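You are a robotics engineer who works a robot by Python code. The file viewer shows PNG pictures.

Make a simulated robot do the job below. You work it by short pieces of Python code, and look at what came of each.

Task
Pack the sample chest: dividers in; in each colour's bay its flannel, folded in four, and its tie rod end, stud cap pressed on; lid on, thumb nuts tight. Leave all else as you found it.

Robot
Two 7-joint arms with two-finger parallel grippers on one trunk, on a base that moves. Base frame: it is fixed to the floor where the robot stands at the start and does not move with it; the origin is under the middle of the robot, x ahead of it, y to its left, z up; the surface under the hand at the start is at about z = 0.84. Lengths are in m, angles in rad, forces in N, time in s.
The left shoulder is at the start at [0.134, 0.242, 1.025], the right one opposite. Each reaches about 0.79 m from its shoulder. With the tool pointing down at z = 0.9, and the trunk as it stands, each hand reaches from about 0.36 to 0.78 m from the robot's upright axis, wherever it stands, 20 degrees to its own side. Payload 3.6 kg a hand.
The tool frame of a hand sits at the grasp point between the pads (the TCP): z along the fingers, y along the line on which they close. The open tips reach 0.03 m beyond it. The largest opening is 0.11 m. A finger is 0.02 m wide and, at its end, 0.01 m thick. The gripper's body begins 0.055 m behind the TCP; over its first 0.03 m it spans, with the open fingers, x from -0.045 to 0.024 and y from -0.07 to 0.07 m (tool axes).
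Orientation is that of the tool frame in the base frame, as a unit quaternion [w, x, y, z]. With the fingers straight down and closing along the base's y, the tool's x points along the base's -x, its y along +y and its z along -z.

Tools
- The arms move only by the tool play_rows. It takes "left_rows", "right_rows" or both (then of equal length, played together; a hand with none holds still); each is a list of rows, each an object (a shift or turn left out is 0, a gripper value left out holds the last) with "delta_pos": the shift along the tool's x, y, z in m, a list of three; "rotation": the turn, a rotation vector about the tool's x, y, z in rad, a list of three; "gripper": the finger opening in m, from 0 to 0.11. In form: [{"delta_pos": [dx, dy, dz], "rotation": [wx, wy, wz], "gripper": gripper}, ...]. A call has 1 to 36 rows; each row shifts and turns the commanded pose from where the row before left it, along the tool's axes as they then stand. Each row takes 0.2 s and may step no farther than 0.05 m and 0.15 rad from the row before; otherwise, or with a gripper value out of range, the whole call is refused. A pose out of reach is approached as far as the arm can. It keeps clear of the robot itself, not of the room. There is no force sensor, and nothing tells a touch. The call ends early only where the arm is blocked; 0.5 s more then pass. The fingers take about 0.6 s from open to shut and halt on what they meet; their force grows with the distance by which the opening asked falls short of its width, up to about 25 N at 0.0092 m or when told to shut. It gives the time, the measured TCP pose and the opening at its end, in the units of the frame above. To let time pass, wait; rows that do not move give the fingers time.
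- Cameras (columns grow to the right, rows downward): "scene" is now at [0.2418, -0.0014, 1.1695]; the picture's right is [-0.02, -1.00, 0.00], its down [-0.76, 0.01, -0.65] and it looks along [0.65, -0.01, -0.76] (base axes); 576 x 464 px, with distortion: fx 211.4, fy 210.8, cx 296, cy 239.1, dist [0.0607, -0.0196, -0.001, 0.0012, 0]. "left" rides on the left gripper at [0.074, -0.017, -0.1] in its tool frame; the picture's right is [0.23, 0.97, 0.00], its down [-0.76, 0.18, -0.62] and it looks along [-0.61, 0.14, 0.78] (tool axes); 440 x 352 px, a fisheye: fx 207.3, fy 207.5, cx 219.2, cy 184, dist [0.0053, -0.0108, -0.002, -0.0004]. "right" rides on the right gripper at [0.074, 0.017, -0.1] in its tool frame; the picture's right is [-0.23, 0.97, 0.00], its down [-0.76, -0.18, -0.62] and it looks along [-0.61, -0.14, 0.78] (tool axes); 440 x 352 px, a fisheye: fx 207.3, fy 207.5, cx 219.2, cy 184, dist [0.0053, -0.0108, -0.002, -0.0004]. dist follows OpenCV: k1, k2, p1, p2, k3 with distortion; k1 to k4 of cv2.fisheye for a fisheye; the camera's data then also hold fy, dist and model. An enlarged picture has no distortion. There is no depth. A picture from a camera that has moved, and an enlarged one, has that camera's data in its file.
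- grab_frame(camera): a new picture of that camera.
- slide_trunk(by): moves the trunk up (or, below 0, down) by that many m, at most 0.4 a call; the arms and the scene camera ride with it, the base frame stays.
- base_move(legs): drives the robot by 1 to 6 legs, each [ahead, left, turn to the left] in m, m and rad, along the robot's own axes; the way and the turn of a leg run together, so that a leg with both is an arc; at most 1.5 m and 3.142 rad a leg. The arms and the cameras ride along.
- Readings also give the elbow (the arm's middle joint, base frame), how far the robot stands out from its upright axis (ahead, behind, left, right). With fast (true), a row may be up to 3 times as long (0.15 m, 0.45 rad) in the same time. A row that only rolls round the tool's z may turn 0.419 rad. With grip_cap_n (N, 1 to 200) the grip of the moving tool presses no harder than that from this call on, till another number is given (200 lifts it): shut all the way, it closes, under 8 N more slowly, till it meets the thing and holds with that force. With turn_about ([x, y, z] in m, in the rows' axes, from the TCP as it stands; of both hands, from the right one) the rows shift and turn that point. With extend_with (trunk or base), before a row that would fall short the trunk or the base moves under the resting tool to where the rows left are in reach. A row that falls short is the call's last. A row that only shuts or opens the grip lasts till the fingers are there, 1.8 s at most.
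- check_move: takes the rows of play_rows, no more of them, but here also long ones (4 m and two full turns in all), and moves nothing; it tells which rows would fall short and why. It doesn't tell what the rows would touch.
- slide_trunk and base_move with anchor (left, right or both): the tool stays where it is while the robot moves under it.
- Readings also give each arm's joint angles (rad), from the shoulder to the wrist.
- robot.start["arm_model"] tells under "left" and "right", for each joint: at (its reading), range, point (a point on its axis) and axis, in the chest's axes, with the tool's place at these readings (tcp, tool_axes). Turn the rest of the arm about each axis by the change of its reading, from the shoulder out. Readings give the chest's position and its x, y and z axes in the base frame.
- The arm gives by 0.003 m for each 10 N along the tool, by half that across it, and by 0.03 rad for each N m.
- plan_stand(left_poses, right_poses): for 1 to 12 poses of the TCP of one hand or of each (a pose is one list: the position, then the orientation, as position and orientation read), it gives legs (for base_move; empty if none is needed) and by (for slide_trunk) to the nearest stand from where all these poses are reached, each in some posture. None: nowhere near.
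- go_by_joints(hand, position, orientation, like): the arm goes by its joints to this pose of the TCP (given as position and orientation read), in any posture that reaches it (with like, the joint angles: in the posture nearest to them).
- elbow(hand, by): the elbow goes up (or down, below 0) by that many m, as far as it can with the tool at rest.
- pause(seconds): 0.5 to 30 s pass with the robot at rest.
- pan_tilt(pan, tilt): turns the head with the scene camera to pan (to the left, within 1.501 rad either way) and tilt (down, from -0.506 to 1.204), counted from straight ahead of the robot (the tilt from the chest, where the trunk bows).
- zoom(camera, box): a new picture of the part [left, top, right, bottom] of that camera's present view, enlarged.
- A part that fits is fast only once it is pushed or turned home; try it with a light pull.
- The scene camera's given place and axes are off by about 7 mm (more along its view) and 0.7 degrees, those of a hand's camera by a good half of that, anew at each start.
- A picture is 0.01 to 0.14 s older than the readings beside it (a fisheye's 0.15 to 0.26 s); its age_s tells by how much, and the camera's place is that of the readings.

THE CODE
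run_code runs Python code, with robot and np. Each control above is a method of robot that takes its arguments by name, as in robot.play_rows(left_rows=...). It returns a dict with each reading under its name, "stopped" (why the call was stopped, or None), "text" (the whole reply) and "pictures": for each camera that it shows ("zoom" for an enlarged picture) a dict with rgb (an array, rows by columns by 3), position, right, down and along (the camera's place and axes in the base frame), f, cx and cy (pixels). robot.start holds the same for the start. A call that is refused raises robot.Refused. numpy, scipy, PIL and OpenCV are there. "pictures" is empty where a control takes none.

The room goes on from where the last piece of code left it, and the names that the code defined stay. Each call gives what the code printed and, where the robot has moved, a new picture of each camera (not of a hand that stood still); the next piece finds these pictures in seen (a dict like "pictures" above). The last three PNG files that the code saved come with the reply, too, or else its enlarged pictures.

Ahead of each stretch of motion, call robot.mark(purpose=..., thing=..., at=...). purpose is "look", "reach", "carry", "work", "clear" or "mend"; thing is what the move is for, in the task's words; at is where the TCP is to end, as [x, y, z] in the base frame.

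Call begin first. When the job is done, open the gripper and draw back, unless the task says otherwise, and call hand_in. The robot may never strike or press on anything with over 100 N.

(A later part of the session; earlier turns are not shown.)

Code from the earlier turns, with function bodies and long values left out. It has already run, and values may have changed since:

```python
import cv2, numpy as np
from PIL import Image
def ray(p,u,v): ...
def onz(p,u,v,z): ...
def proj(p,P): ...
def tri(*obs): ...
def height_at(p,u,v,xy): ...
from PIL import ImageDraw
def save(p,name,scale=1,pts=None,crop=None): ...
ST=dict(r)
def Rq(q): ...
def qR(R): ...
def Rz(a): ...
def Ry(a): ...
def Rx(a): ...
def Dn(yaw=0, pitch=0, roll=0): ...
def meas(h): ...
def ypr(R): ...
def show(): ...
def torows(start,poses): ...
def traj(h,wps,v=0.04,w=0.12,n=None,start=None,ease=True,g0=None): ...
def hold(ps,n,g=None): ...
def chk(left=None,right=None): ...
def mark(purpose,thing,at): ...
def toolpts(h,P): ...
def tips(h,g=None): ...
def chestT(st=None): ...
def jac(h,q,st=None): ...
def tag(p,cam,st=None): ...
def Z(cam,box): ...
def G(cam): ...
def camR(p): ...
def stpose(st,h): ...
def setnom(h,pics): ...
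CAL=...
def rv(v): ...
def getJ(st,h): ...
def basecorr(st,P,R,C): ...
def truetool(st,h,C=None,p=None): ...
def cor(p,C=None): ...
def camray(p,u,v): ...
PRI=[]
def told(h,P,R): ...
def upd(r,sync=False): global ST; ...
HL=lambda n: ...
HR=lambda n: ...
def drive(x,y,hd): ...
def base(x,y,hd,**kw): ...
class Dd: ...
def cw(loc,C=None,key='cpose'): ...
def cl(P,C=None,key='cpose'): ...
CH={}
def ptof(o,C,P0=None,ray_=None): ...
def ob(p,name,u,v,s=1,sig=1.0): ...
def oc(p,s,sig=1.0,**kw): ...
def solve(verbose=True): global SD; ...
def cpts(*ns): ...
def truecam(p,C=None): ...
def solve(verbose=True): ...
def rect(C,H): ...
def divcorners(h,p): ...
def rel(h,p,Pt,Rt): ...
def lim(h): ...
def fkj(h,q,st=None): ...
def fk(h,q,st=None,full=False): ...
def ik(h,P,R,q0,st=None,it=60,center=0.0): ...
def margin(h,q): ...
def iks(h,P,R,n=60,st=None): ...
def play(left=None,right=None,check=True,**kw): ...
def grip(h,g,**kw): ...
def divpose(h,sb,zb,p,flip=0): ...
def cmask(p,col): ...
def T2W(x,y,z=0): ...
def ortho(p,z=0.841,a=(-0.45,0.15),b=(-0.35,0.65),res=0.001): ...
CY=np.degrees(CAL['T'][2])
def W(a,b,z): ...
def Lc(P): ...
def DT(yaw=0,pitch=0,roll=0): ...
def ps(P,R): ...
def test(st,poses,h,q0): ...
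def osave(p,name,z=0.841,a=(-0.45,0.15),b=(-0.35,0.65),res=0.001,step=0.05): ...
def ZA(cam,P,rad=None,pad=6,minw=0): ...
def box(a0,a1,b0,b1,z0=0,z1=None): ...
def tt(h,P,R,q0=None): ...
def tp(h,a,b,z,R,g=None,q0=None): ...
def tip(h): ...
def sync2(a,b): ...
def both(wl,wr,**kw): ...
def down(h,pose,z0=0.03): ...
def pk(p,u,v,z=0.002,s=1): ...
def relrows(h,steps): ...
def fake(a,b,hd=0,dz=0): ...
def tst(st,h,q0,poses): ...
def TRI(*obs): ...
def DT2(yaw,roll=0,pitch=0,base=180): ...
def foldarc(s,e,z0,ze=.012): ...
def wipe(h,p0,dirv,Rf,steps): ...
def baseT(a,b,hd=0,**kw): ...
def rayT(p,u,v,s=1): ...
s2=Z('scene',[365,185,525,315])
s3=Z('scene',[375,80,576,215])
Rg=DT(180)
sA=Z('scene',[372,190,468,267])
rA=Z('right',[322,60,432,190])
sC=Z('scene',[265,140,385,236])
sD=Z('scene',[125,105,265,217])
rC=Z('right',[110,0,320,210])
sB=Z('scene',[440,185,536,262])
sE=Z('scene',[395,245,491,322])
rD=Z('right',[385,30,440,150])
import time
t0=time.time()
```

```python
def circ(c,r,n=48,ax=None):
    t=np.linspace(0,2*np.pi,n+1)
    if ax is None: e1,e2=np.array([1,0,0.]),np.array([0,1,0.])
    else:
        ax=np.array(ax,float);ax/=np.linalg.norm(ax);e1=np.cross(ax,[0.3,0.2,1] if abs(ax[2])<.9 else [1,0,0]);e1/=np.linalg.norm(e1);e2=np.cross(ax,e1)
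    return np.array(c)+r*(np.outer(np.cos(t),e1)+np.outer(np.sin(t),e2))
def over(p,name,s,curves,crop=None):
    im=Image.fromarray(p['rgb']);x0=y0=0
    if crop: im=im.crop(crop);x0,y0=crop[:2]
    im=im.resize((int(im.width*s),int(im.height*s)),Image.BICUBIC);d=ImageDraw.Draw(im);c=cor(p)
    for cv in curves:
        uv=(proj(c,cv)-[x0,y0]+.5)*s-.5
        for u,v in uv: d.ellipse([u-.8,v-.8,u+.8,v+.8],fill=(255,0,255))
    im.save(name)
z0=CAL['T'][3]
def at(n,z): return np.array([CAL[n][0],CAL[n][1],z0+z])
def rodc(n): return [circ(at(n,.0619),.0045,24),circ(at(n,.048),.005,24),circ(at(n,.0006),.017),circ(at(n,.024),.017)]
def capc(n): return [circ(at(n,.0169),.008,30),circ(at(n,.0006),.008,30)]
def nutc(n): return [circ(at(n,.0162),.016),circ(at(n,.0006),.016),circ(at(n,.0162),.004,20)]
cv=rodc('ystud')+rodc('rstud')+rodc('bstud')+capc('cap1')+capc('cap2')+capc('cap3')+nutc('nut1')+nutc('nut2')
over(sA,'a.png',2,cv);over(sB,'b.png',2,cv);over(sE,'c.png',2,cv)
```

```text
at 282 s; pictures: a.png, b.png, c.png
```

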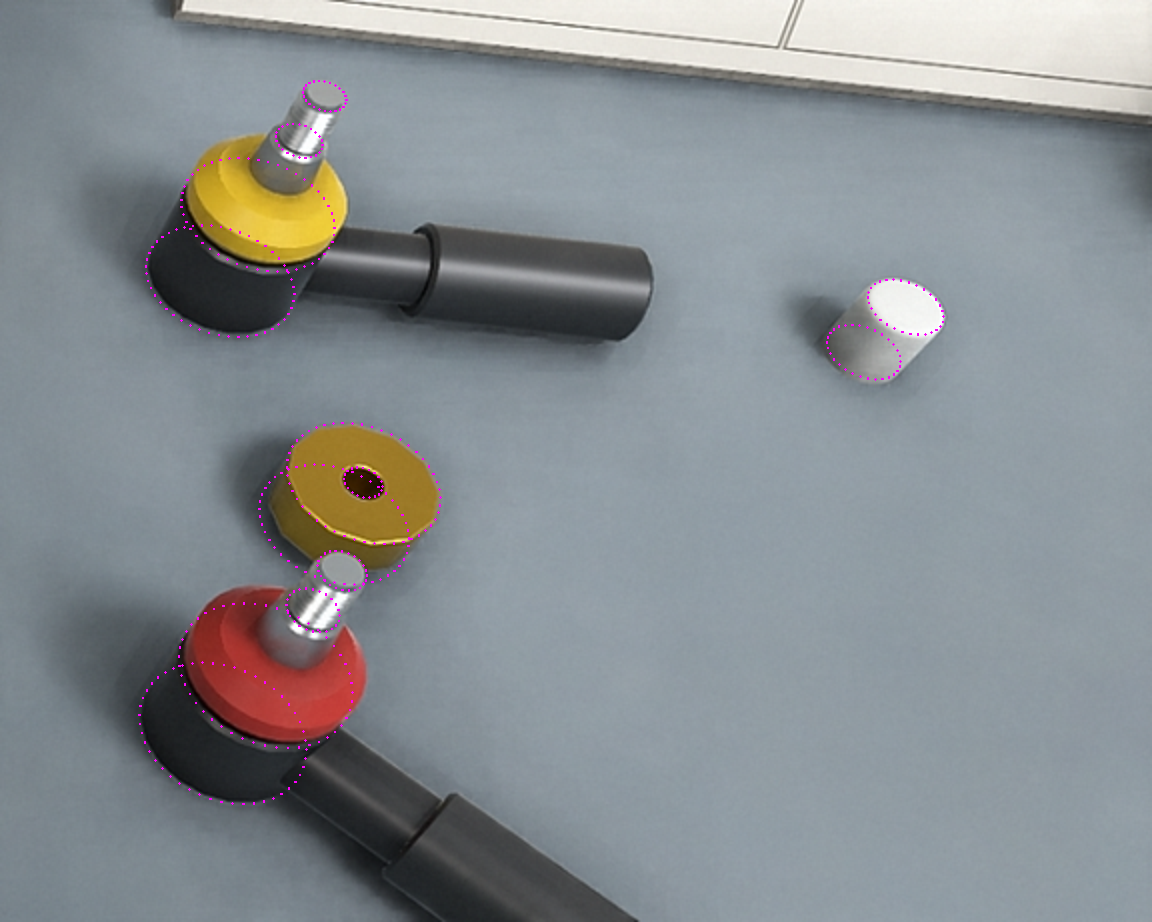

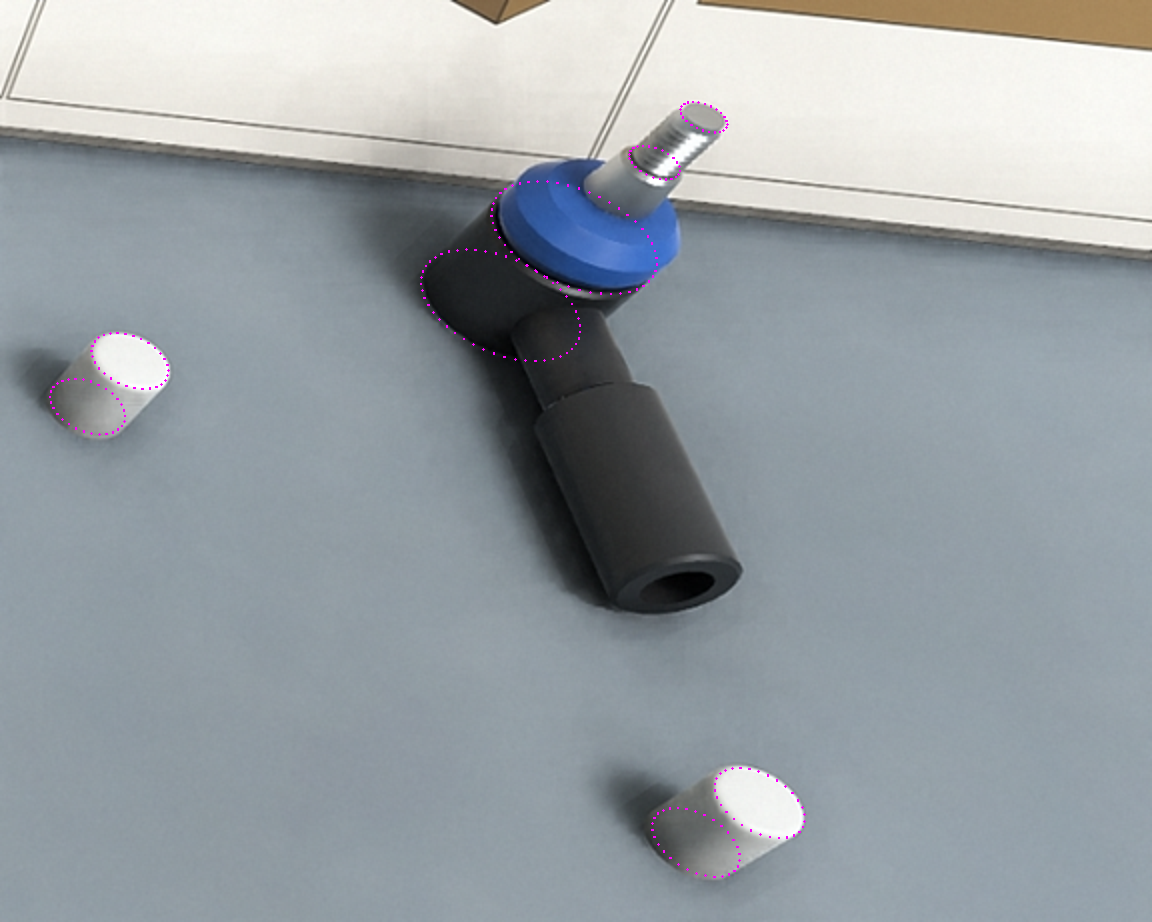

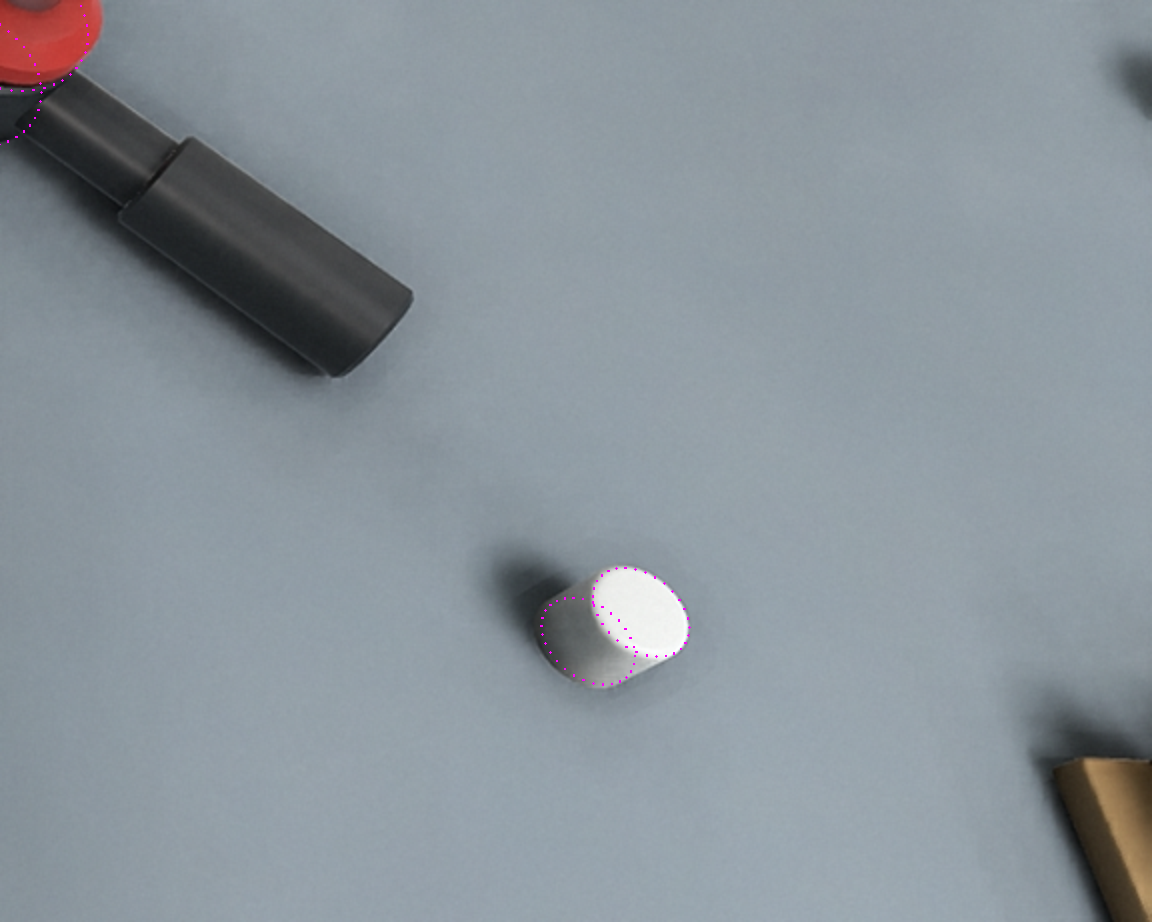

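```python
def plane2(p,uv1,uv2,s):
    o,d1=rayT(p,*uv1,s);_,d2=rayT(p,*uv2,s);n=np.cross(d1,d2);return o,n/np.linalg.norm(n)
def rayT(p,u,v,s=1):
    o,d=ray(cor(p),(u+.5)/s-.5,(v+.5)/s-.5);O=Lc(o);return O,Lc(o+d)-O
BL=pk(s3,70,708,0,2);BR=pk(s3,968,802,0,2);print('sheet bottom',BL,BR,pk(rA,393,424,0,2.2))
o1,n1=plane2(s3,(70,708),(228,122),2);o2,n2=plane2(rA,(393,424),(678,0),2.2)
d=np.cross(n1,n2);d/=d[2];print('left edge dir',d)
print('side wedge',pk(s3,45,480,0,2),pk(rA,462,0,0,2.2))
# shank ends (axis at z~0.0115)
ye=pk(sA,632,293,.0115,2);re=pk(sE,368,332,.0115,2);be=pk(sB,677,585,.0115,2)
for n,e in(('ystud',ye),('rstud',re),('bstud',be)):
    v=e[:2]-Lc(CAL[n])[:2];print(n,e,np.linalg.norm(v),np.degrees(np.arctan2(v[1],v[0])))
def shank(n,ang):
    u=Rz(CY)@np.array([np.cos(np.radians(ang)),np.sin(np.radians(ang)),0]);c=at(n,.0115)
    return [circ(c+u*.018,.008,20,u),circ(c+u*.043,.008,20,u),circ(c+u*.043,.0105,30,u),circ(c+u*.094,.0105,30,u)]
ANG={n:np.degrees(np.arctan2(*(e[:2]-Lc(CAL[n])[:2])[::-1])) for n,e in(('ystud',ye),('rstud',re),('bstud',be))}
over(s2,'a.png',2,sum([shank(n,ANG[n]) for n in ANG],[]))
```

```text
sheet bottom [ 0.0771 -0.3826 -0.    ] [ 0.0807 -0.8094  0.    ] [ 0.0727 -0.3852  0.    ]
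left edge dir [ 0.6419 -0.0124  1.    ]
side wedge [ 0.2675 -0.3816  0.    ] [ 0.1568 -0.3818  0.    ]
ystud [-0.0106 -0.4741  0.0115] 0.0886003925899733 -89.35120165762389
rstud [-0.1896 -0.4447  0.0115] 0.08638397790299417 -127.52653625407632
bstud [-0.0509 -0.637   0.0115] 0.08773819549835371 -178.04061546380004
at 282 s; pictures: a.png
```

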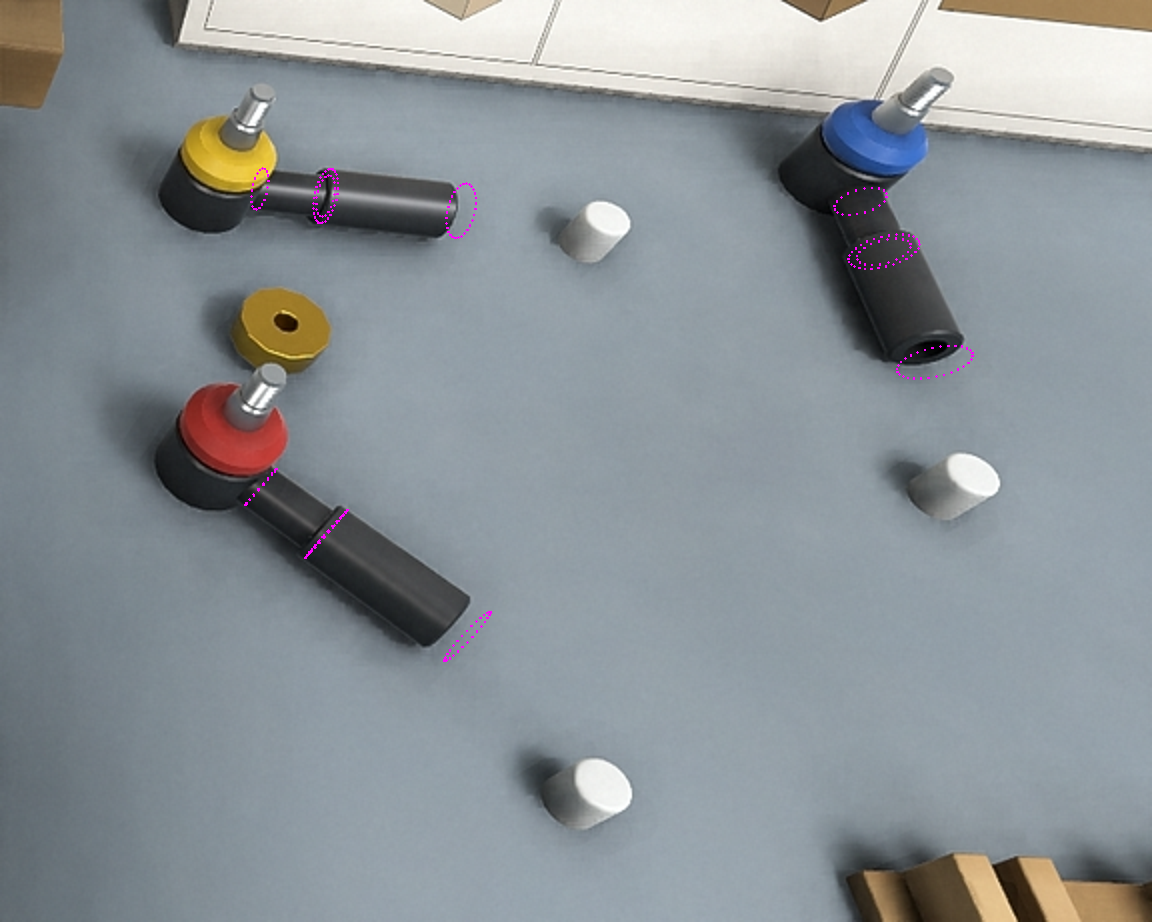

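```python
_tt0=tt
def tt(h,P,R,q0=None):
    k='b%d'%ST.get('bid',0);P=np.array(P,float)
    if k in CAL:
        b=CAL[k];o=np.array([*ST['robot x, y, heading'][:2],0]);Q=rv([0,0,b[2]])
        P=o+Q.T@(P-o-np.array([b[0],b[1],0]));R=Q.T@R
    return _tt0(h,P,R,q0)
c1=Lc(CAL['cap1'])
wp=[tp('right',-.016,-.36,.14,Rg,.04),tp('right',c1[0],-.49,.09,Rg,.034),tp('right',c1[0],c1[1],.04,Rg,.034)]
mark('reach','stud cap',list(W(c1[0],c1[1],.036)))
r=play(right=traj('right',wp,v=.04));show();print(tip('right'))
cv=rodc('ystud')+rodc('rstud')+rodc('bstud')+capc('cap1')+capc('cap2')+capc('cap3')
rE=ZA('right',capc('cap1')[0],minw=100);over(rE,'a.png',2,cv)
rF=ZA('right',np.vstack(rodc('ystud')),minw=80);over(rF,'b.png',2,cv)
rG=ZA('right',np.vstack(rodc('bstud')),minw=80);over(rG,'c.png',2,cv)
```

```text
left [0.336  0.6814 1.0404] ypr [-76.1   0.    0.3] open 0.0298 cmd-meas [ 0.0002  0.0004 -0.0003] q [1.909, 1.154, -1.576, 2.227, 2.4, -2.026, 0.183]
right [0.6316 0.0562 0.9074] ypr [-174.7    0.7    0.4] open 0.0338 cmd-meas [ 0.0008  0.0019 -0.0008] q [1.604, 1.035, -1.637, 1.47, -2.128, 1.686, 0.079]
t 284.6 base [0.025, 0.3167, 0.242] trunk [-0.291, 0.472] stopped None
[-0.0113 -0.5331  0.0408]
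at 285 s; pictures: scene, right, a.png, b.png, c.png
```

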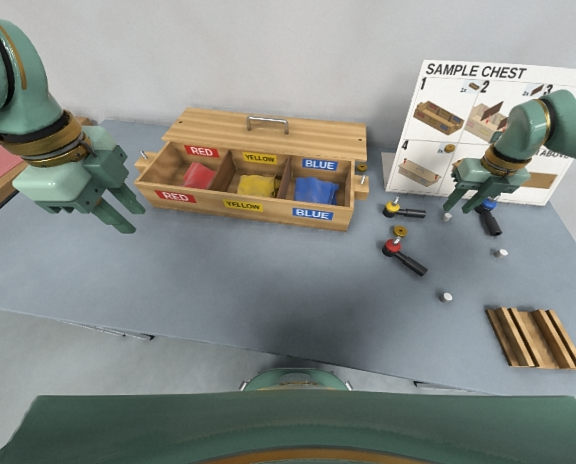

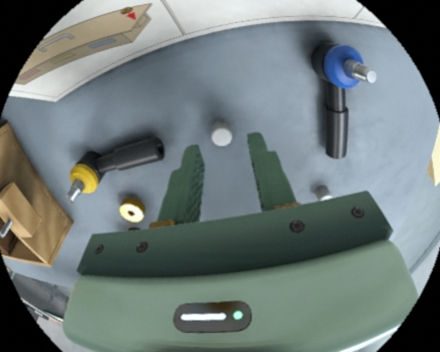

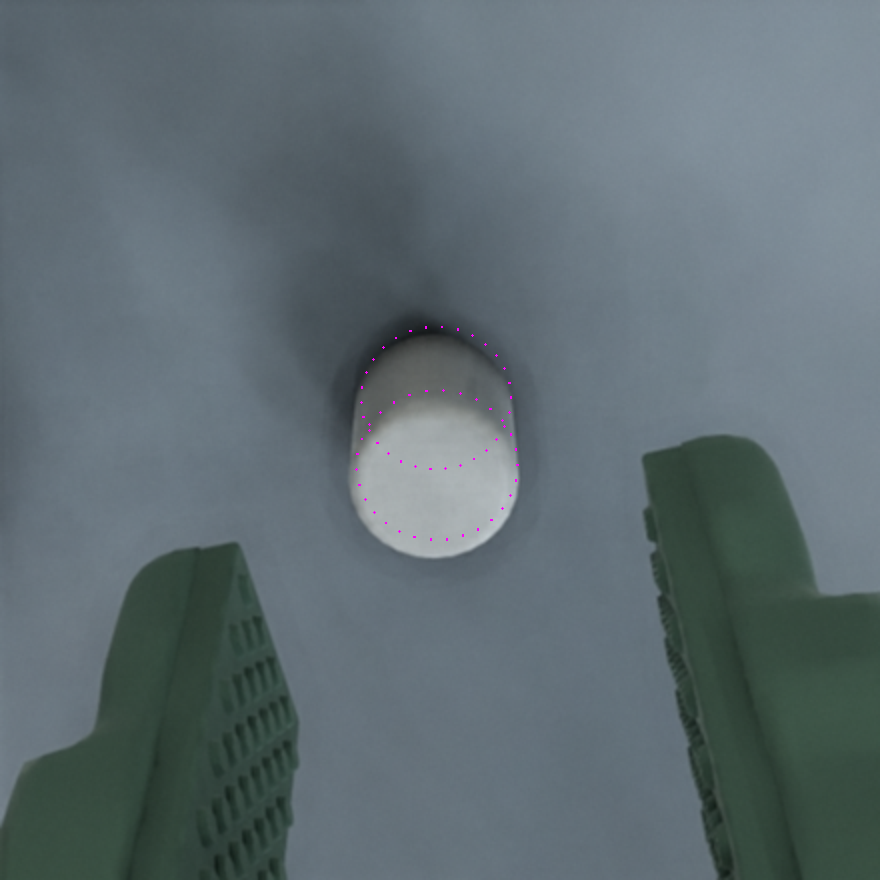

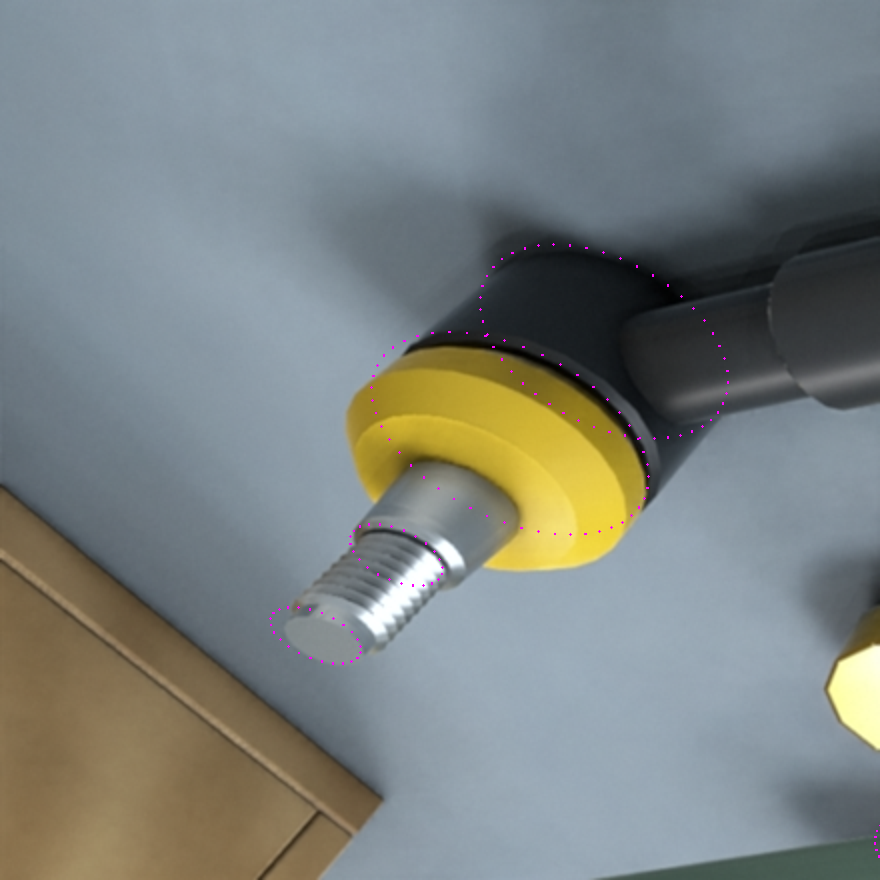

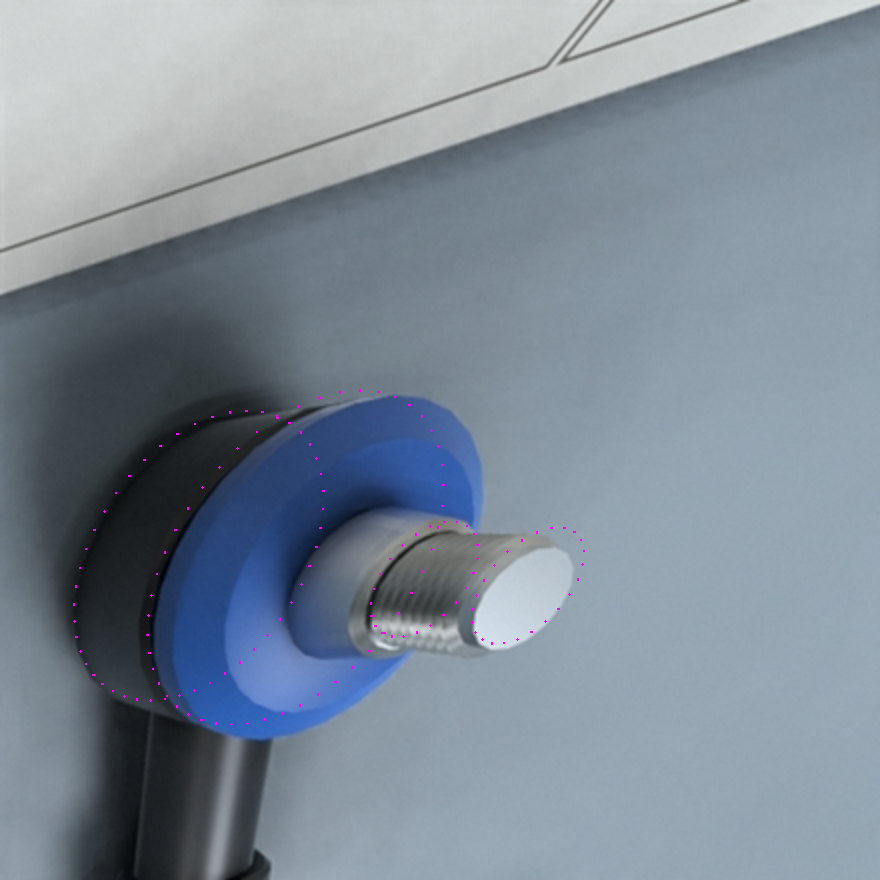

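```python
ob(rE,'cap1',434,481,2,1.5);ob(rF,'ystud',322,638,2);ob(rG,'bstud',523,598,2)
solve(False)
for n in('ystud','rstud','bstud','cap1','cap2','cap3','nut1','nut2'): print(n,Lc(CAL[n]),SD[n])
print(CAL['eright%.1f'%ST['t']],CAL['fin'],tip('right'))
def goal(h,p,a,b,z,R,g=None):
    P,R_=rel(h,p,W(a,b,z)-0.03*R[:,2],R);return (P,R_,g)
c1=Lc(CAL['cap1'])
ga=tp('right',c1[0],c1[1],.0065,Rg,.034);gb=goal('right',rE,c1[0],c1[1],.0065,Rg,.034);print(ga[0],gb[0])
gc=((ga[0]+gb[0])/2,ga[1],.034)
r=play(right=down('right',gc,.034));show();print(tip('right'))
rE2=Z('right',[170,90,280,200]);save(rE2,'a.png',1.5)
```

```text
chi2 130.6 nobs 273 bad []
ystud [-0.0118 -0.3857  0.062 ] [0.001  0.001  0.0011]
rstud [-0.1371 -0.3762  0.062 ] [0.0009 0.0008 0.0011]
bstud [ 0.0363 -0.6338  0.062 ] [0.0012 0.0012 0.0011]
cap1 [-0.0109 -0.5307  0.0176] [0.001  0.001  0.0012]
cap2 [-0.1094 -0.6293  0.0176] [0.0014 0.0013 0.0012]
cap3 [-0.2411 -0.48    0.0176] [0.0011 0.001  0.0012]
nut1 [-0.079  -0.4048  0.0162] [0.001  0.0009 0.0013]
nut2 [ 0.1618 -0.3111  0.0162] [0.0017 0.0012 0.0013]
[0.0002 0.     0.0001 0.0002 0.     0.0001] [-0.0004  0.0009 -0.0001] [-0.011  -0.533   0.0409]
[0.6312 0.0586 0.8731] [0.6323 0.0603 0.8721]
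left [0.3361 0.6814 1.0403] ypr [-76.1   0.    0.3] open 0.0298 cmd-meas [ 0.0001  0.0004 -0.0002] q [1.909, 1.154, -1.576, 2.227, 2.4, -2.026, 0.183]
right [0.6316 0.0578 0.8733] ypr [-174.6    0.7    0.4] open 0.0338 cmd-meas [ 0.0002  0.0016 -0.0007] q [1.527, 1.012, -1.632, 1.435, -2.122, 1.6, 0.108]
t 285.6 base [0.025, 0.3167, 0.242] trunk [-0.291, 0.472] stopped None
[-0.0108 -0.5315  0.0067]
at 286 s; pictures: scene, right, a.png
```

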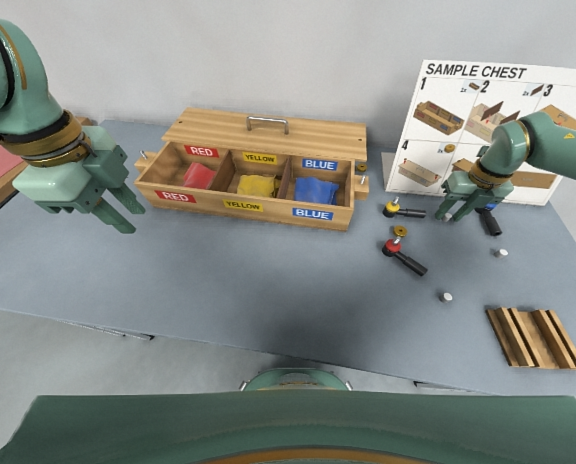

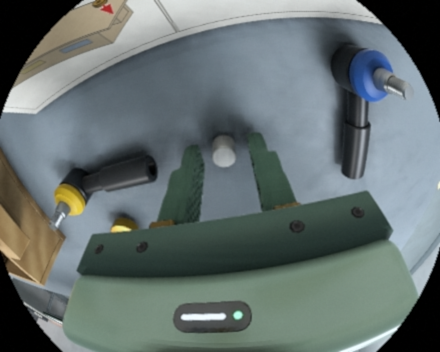

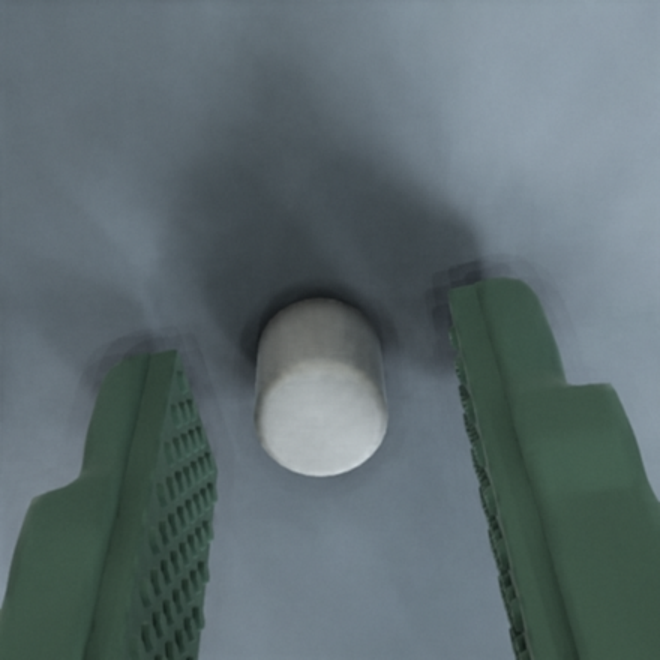

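```python
mark('carry','stud cap',list(W(-.012,-.386,.104)))
r=play(right=[(gc[0],gc[1],g) for g in(.02,0)],check=False);show();print(tip('right'))
rH=Z('right',[180,105,270,195]);save(rH,'a.png',1.5)
ys=Lc(CAL['ystud'])
wp=[tp('right',c1[0],c1[1]+.003,.04,Rg),tp('right',ys[0],-.48,.082,Rg),tp('right',ys[0],ys[1]-.012,.085,Rg),tp('right',ys[0],ys[1],.075,Rg)]
r=play(right=traj('right',wp,v=.028));show();print(tip('right'))
rI=Z('right',[180,90,270,180]);save(rI,'b.png',2)
sF=ZA('scene',[CAL['ystud']+[0,0,.025],CAL['ystud']-[0,0,.03]],minw=70);save(sF,'c.png',1.6)
```

```text
left [0.3359 0.6813 1.0404] ypr [-76.1   0.    0.3] open 0.0298 cmd-meas [ 0.0003  0.0005 -0.0003] q [1.909, 1.154, -1.576, 2.227, 2.4, -2.026, 0.183]
right [0.631  0.0582 0.8736] ypr [-174.6    0.4    0.3] open 0.0161 cmd-meas [ 0.0008  0.0012 -0.001 ] q [1.525, 1.016, -1.63, 1.442, -2.124, 1.597, 0.113]
t 286.4 base [0.025, 0.3167, 0.242] trunk [-0.291, 0.472] stopped None
[-0.0112 -0.531   0.007 ]
left [0.3362 0.6814 1.0403] ypr [-76.1   0.    0.3] open 0.0298 cmd-meas [ 0.      0.0004 -0.0002] q [1.909, 1.154, -1.576, 2.227, 2.4, -2.026, 0.183]
right [0.6175 0.2011 0.9424] ypr [-174.7    0.3    0.4] open 0.0161 cmd-meas [ 0.0003  0.0015 -0.0009] q [1.656, 0.763, -1.597, 1.534, -2.19, 1.815, 0.354]
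t 288.4 base [0.025, 0.3167, 0.242] trunk [-0.291, 0.472] stopped None
[-0.0122 -0.3871  0.0758]
at 288 s; pictures: scene, right, a.png, b.png, c.png
```

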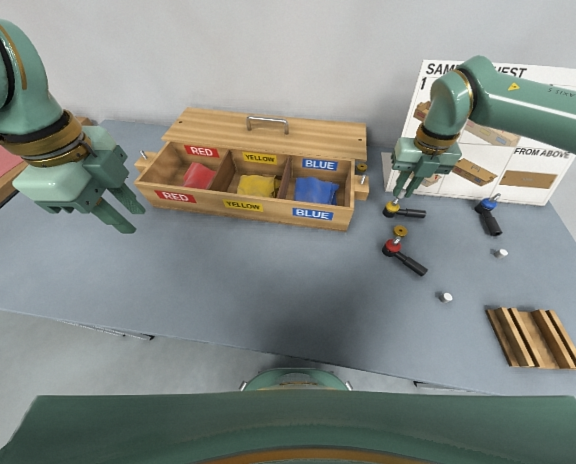

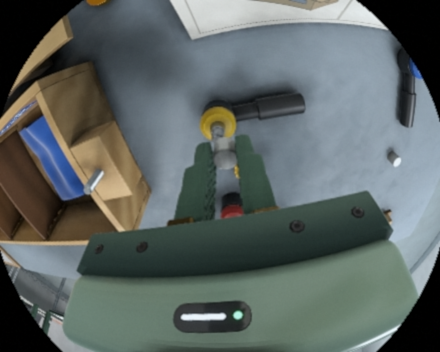

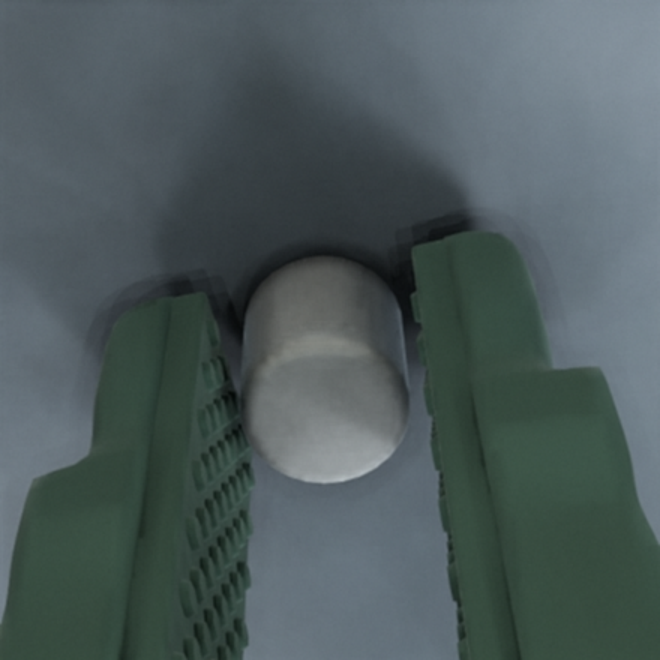

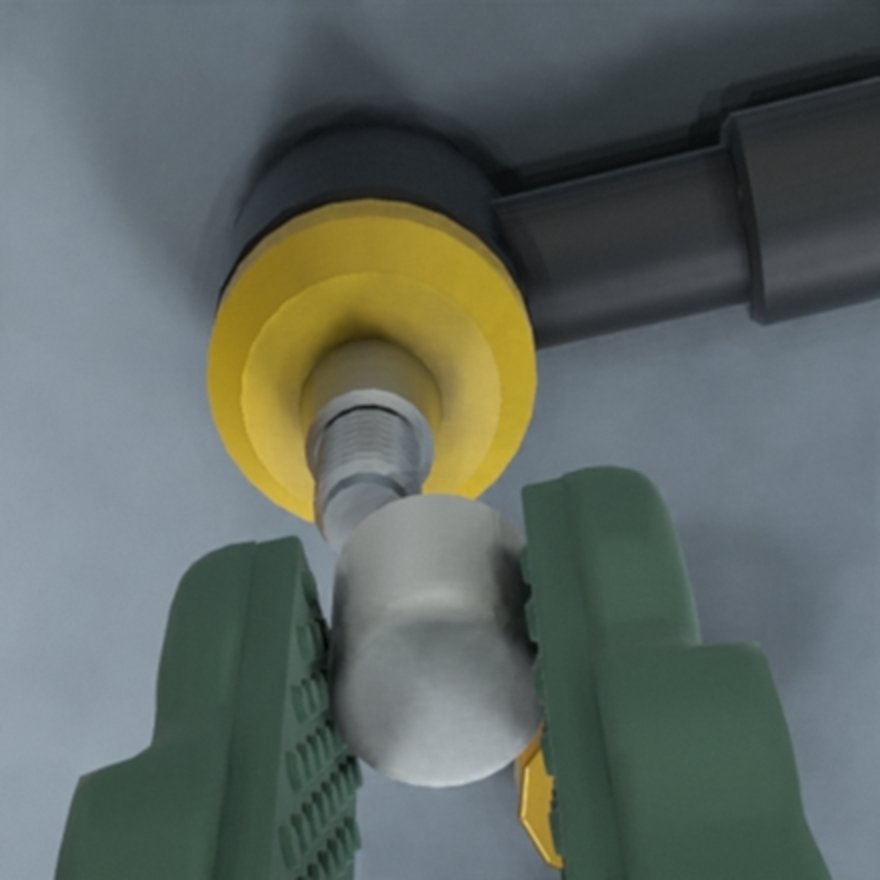

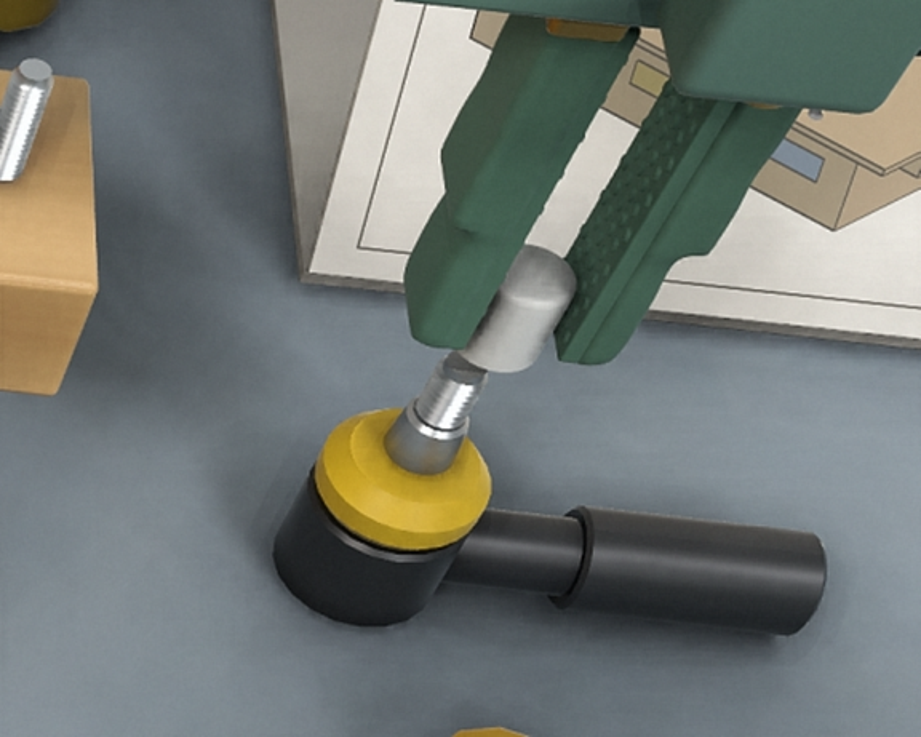

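```python
def heldpt(p_then,Xw,h='right'):
    P,R=truetool(p_then['st'],h,p=p_then if p_then['cam']==h else None);return R.T@(Xw-P)
def toolpt(p,x,h='right'):
    P,R=truetool(p['st'],h,p=p if p['cam']==h else None);return P+R@x
# cap pose in the tool from rH
Xt=onz(cor(rH),(325+.5)/1.5-.5,(410+.5)/1.5-.5,z0+.0176);xt=heldpt(rH,Xt);xb=heldpt(rH,Xt-[0,0,.017]);print('cap in tool',xt,xb)
def capm(p,xt,xb):
    T_,B_=toolpt(p,xt),toolpt(p,xb);return [circ(T_-(T_-B_)*.05,.0082,40,T_-B_),circ(B_,.0082,40,T_-B_)]
def studm(n): return [circ(at(n,.062),.0042,24),circ(at(n,.048),.0048,24),circ(at(n,.031),.0168,60)]
cvs=capm(rI,xt,xb)+studm('ystud')
over(rI,'a.png',2,cvs);over(sF,'b.png',1.6,cvs);over(rH,'c.png',1.5,capm(rH,xt,xb))
print(Lc(toolpt(rI,xb)),Lc(CAL['ystud']))
```

```text
cap in tool [-0.0005 -0.0005  0.0195] [-0.0005 -0.0005  0.0365]
[-0.013  -0.3867  0.0693] [-0.0118 -0.3857  0.062 ]
at 288 s; pictures: a.png, b.png, c.png
```

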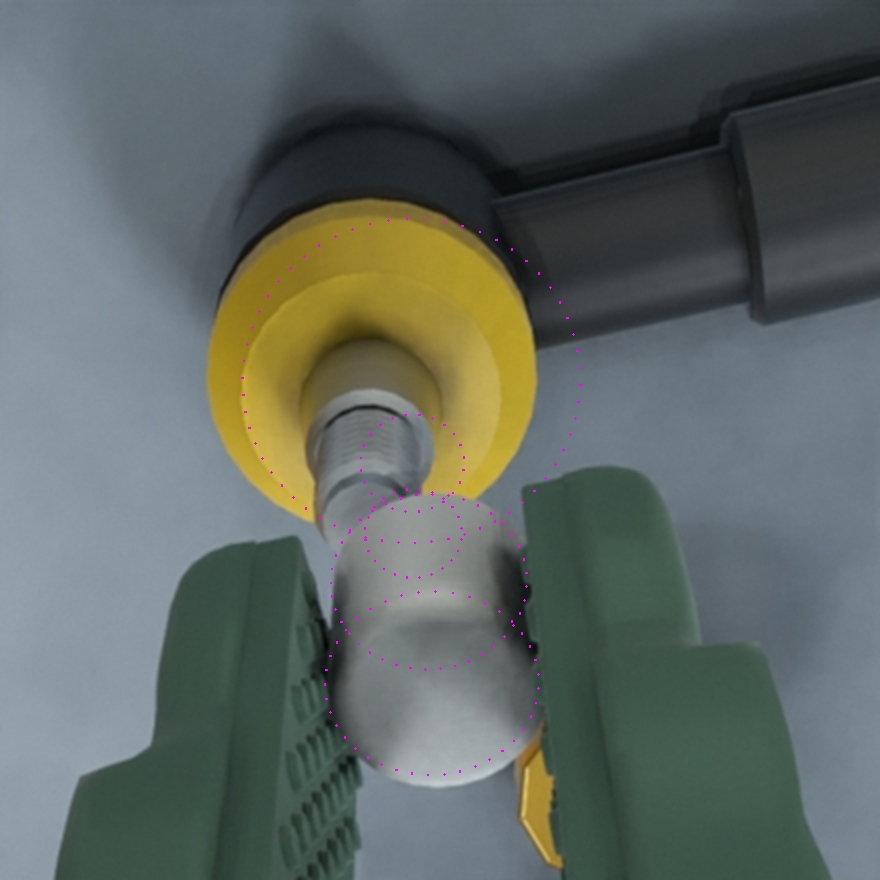

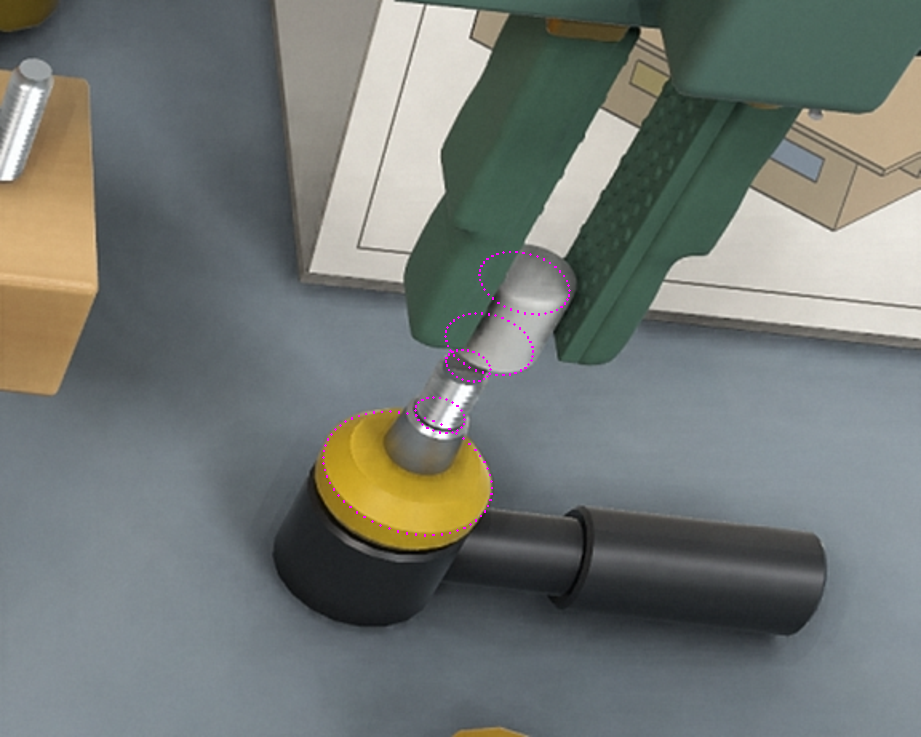

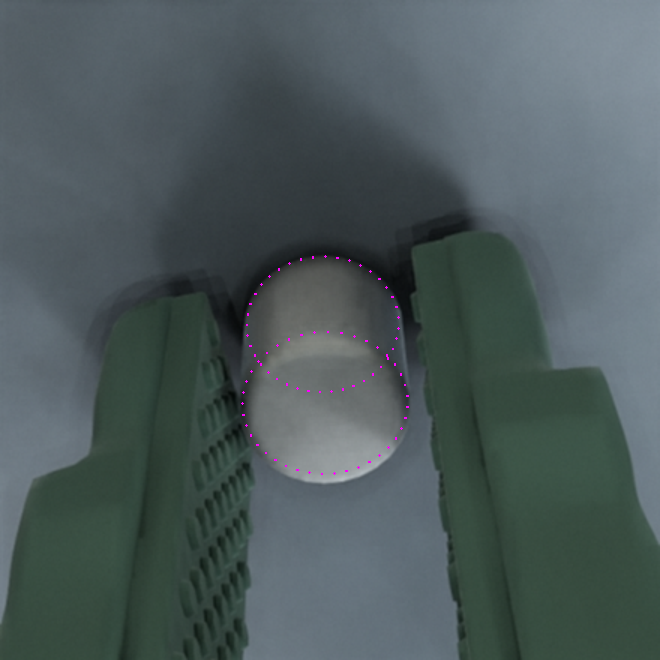

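```python
print(rI.get('age_s'))
rI=Z('right',[180,90,270,180]);sF=ZA('scene',[CAL['ystud']+[0,0,.025],CAL['ystud']-[0,0,.03]],minw=70)
cvs=capm(rI,xt,xb)+studm('ystud')
over(rI,'a.png',2,cvs);over(sF,'b.png',1.6,cvs)
print(Lc(toolpt(rI,xb)),Lc(CAL['ystud']))
```

```text
0.219
[-0.013  -0.3867  0.0693] [-0.0118 -0.3857  0.062 ]
at 288 s; pictures: a.png, b.png
```

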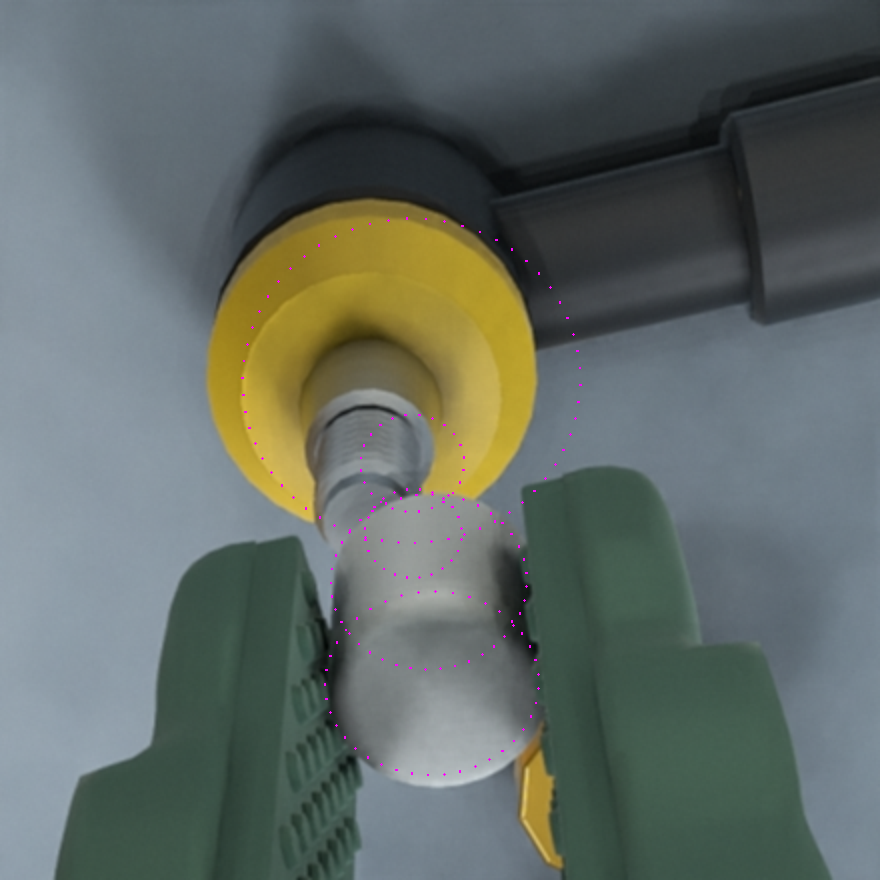

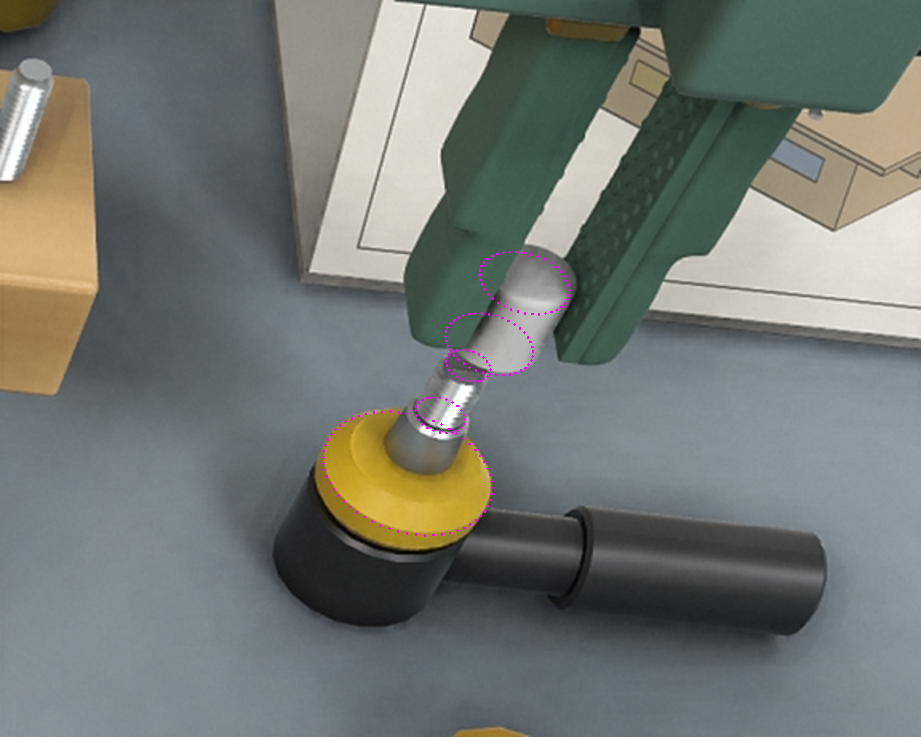

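```python
def settle():
    r=robot.pause(seconds=0.5);upd(r);return r
settle();show()
rI=Z('right',[180,90,270,180]);sF=ZA('scene',[CAL['ystud']+[0,0,.025],CAL['ystud']-[0,0,.03]],minw=70)
cvs=capm(rI,xt,xb)+studm('ystud')
over(rI,'a.png',2,cvs);over(sF,'b.png',1.6,cvs)
print(Lc(toolpt(rI,xb)),Lc(CAL['ystud']))
```

```text
left [0.336  0.6815 1.0403] ypr [-76.1   0.    0.3] open 0.0298 cmd-meas [ 0.0002  0.0003 -0.0002] q [1.909, 1.154, -1.576, 2.227, 2.4, -2.026, 0.183]
right [0.6177 0.2011 0.9421] ypr [-174.7    0.3    0.4] open 0.0161 cmd-meas [ 0.0001  0.0015 -0.0006] q [1.655, 0.763, -1.597, 1.532, -2.19, 1.813, 0.354]
t 288.9 base [0.025, 0.3167, 0.242] trunk [-0.291, 0.472] stopped None
[-0.0127 -0.3867  0.069 ] [-0.0118 -0.3857  0.062 ]
at 289 s; pictures: scene, a.png, b.png
```

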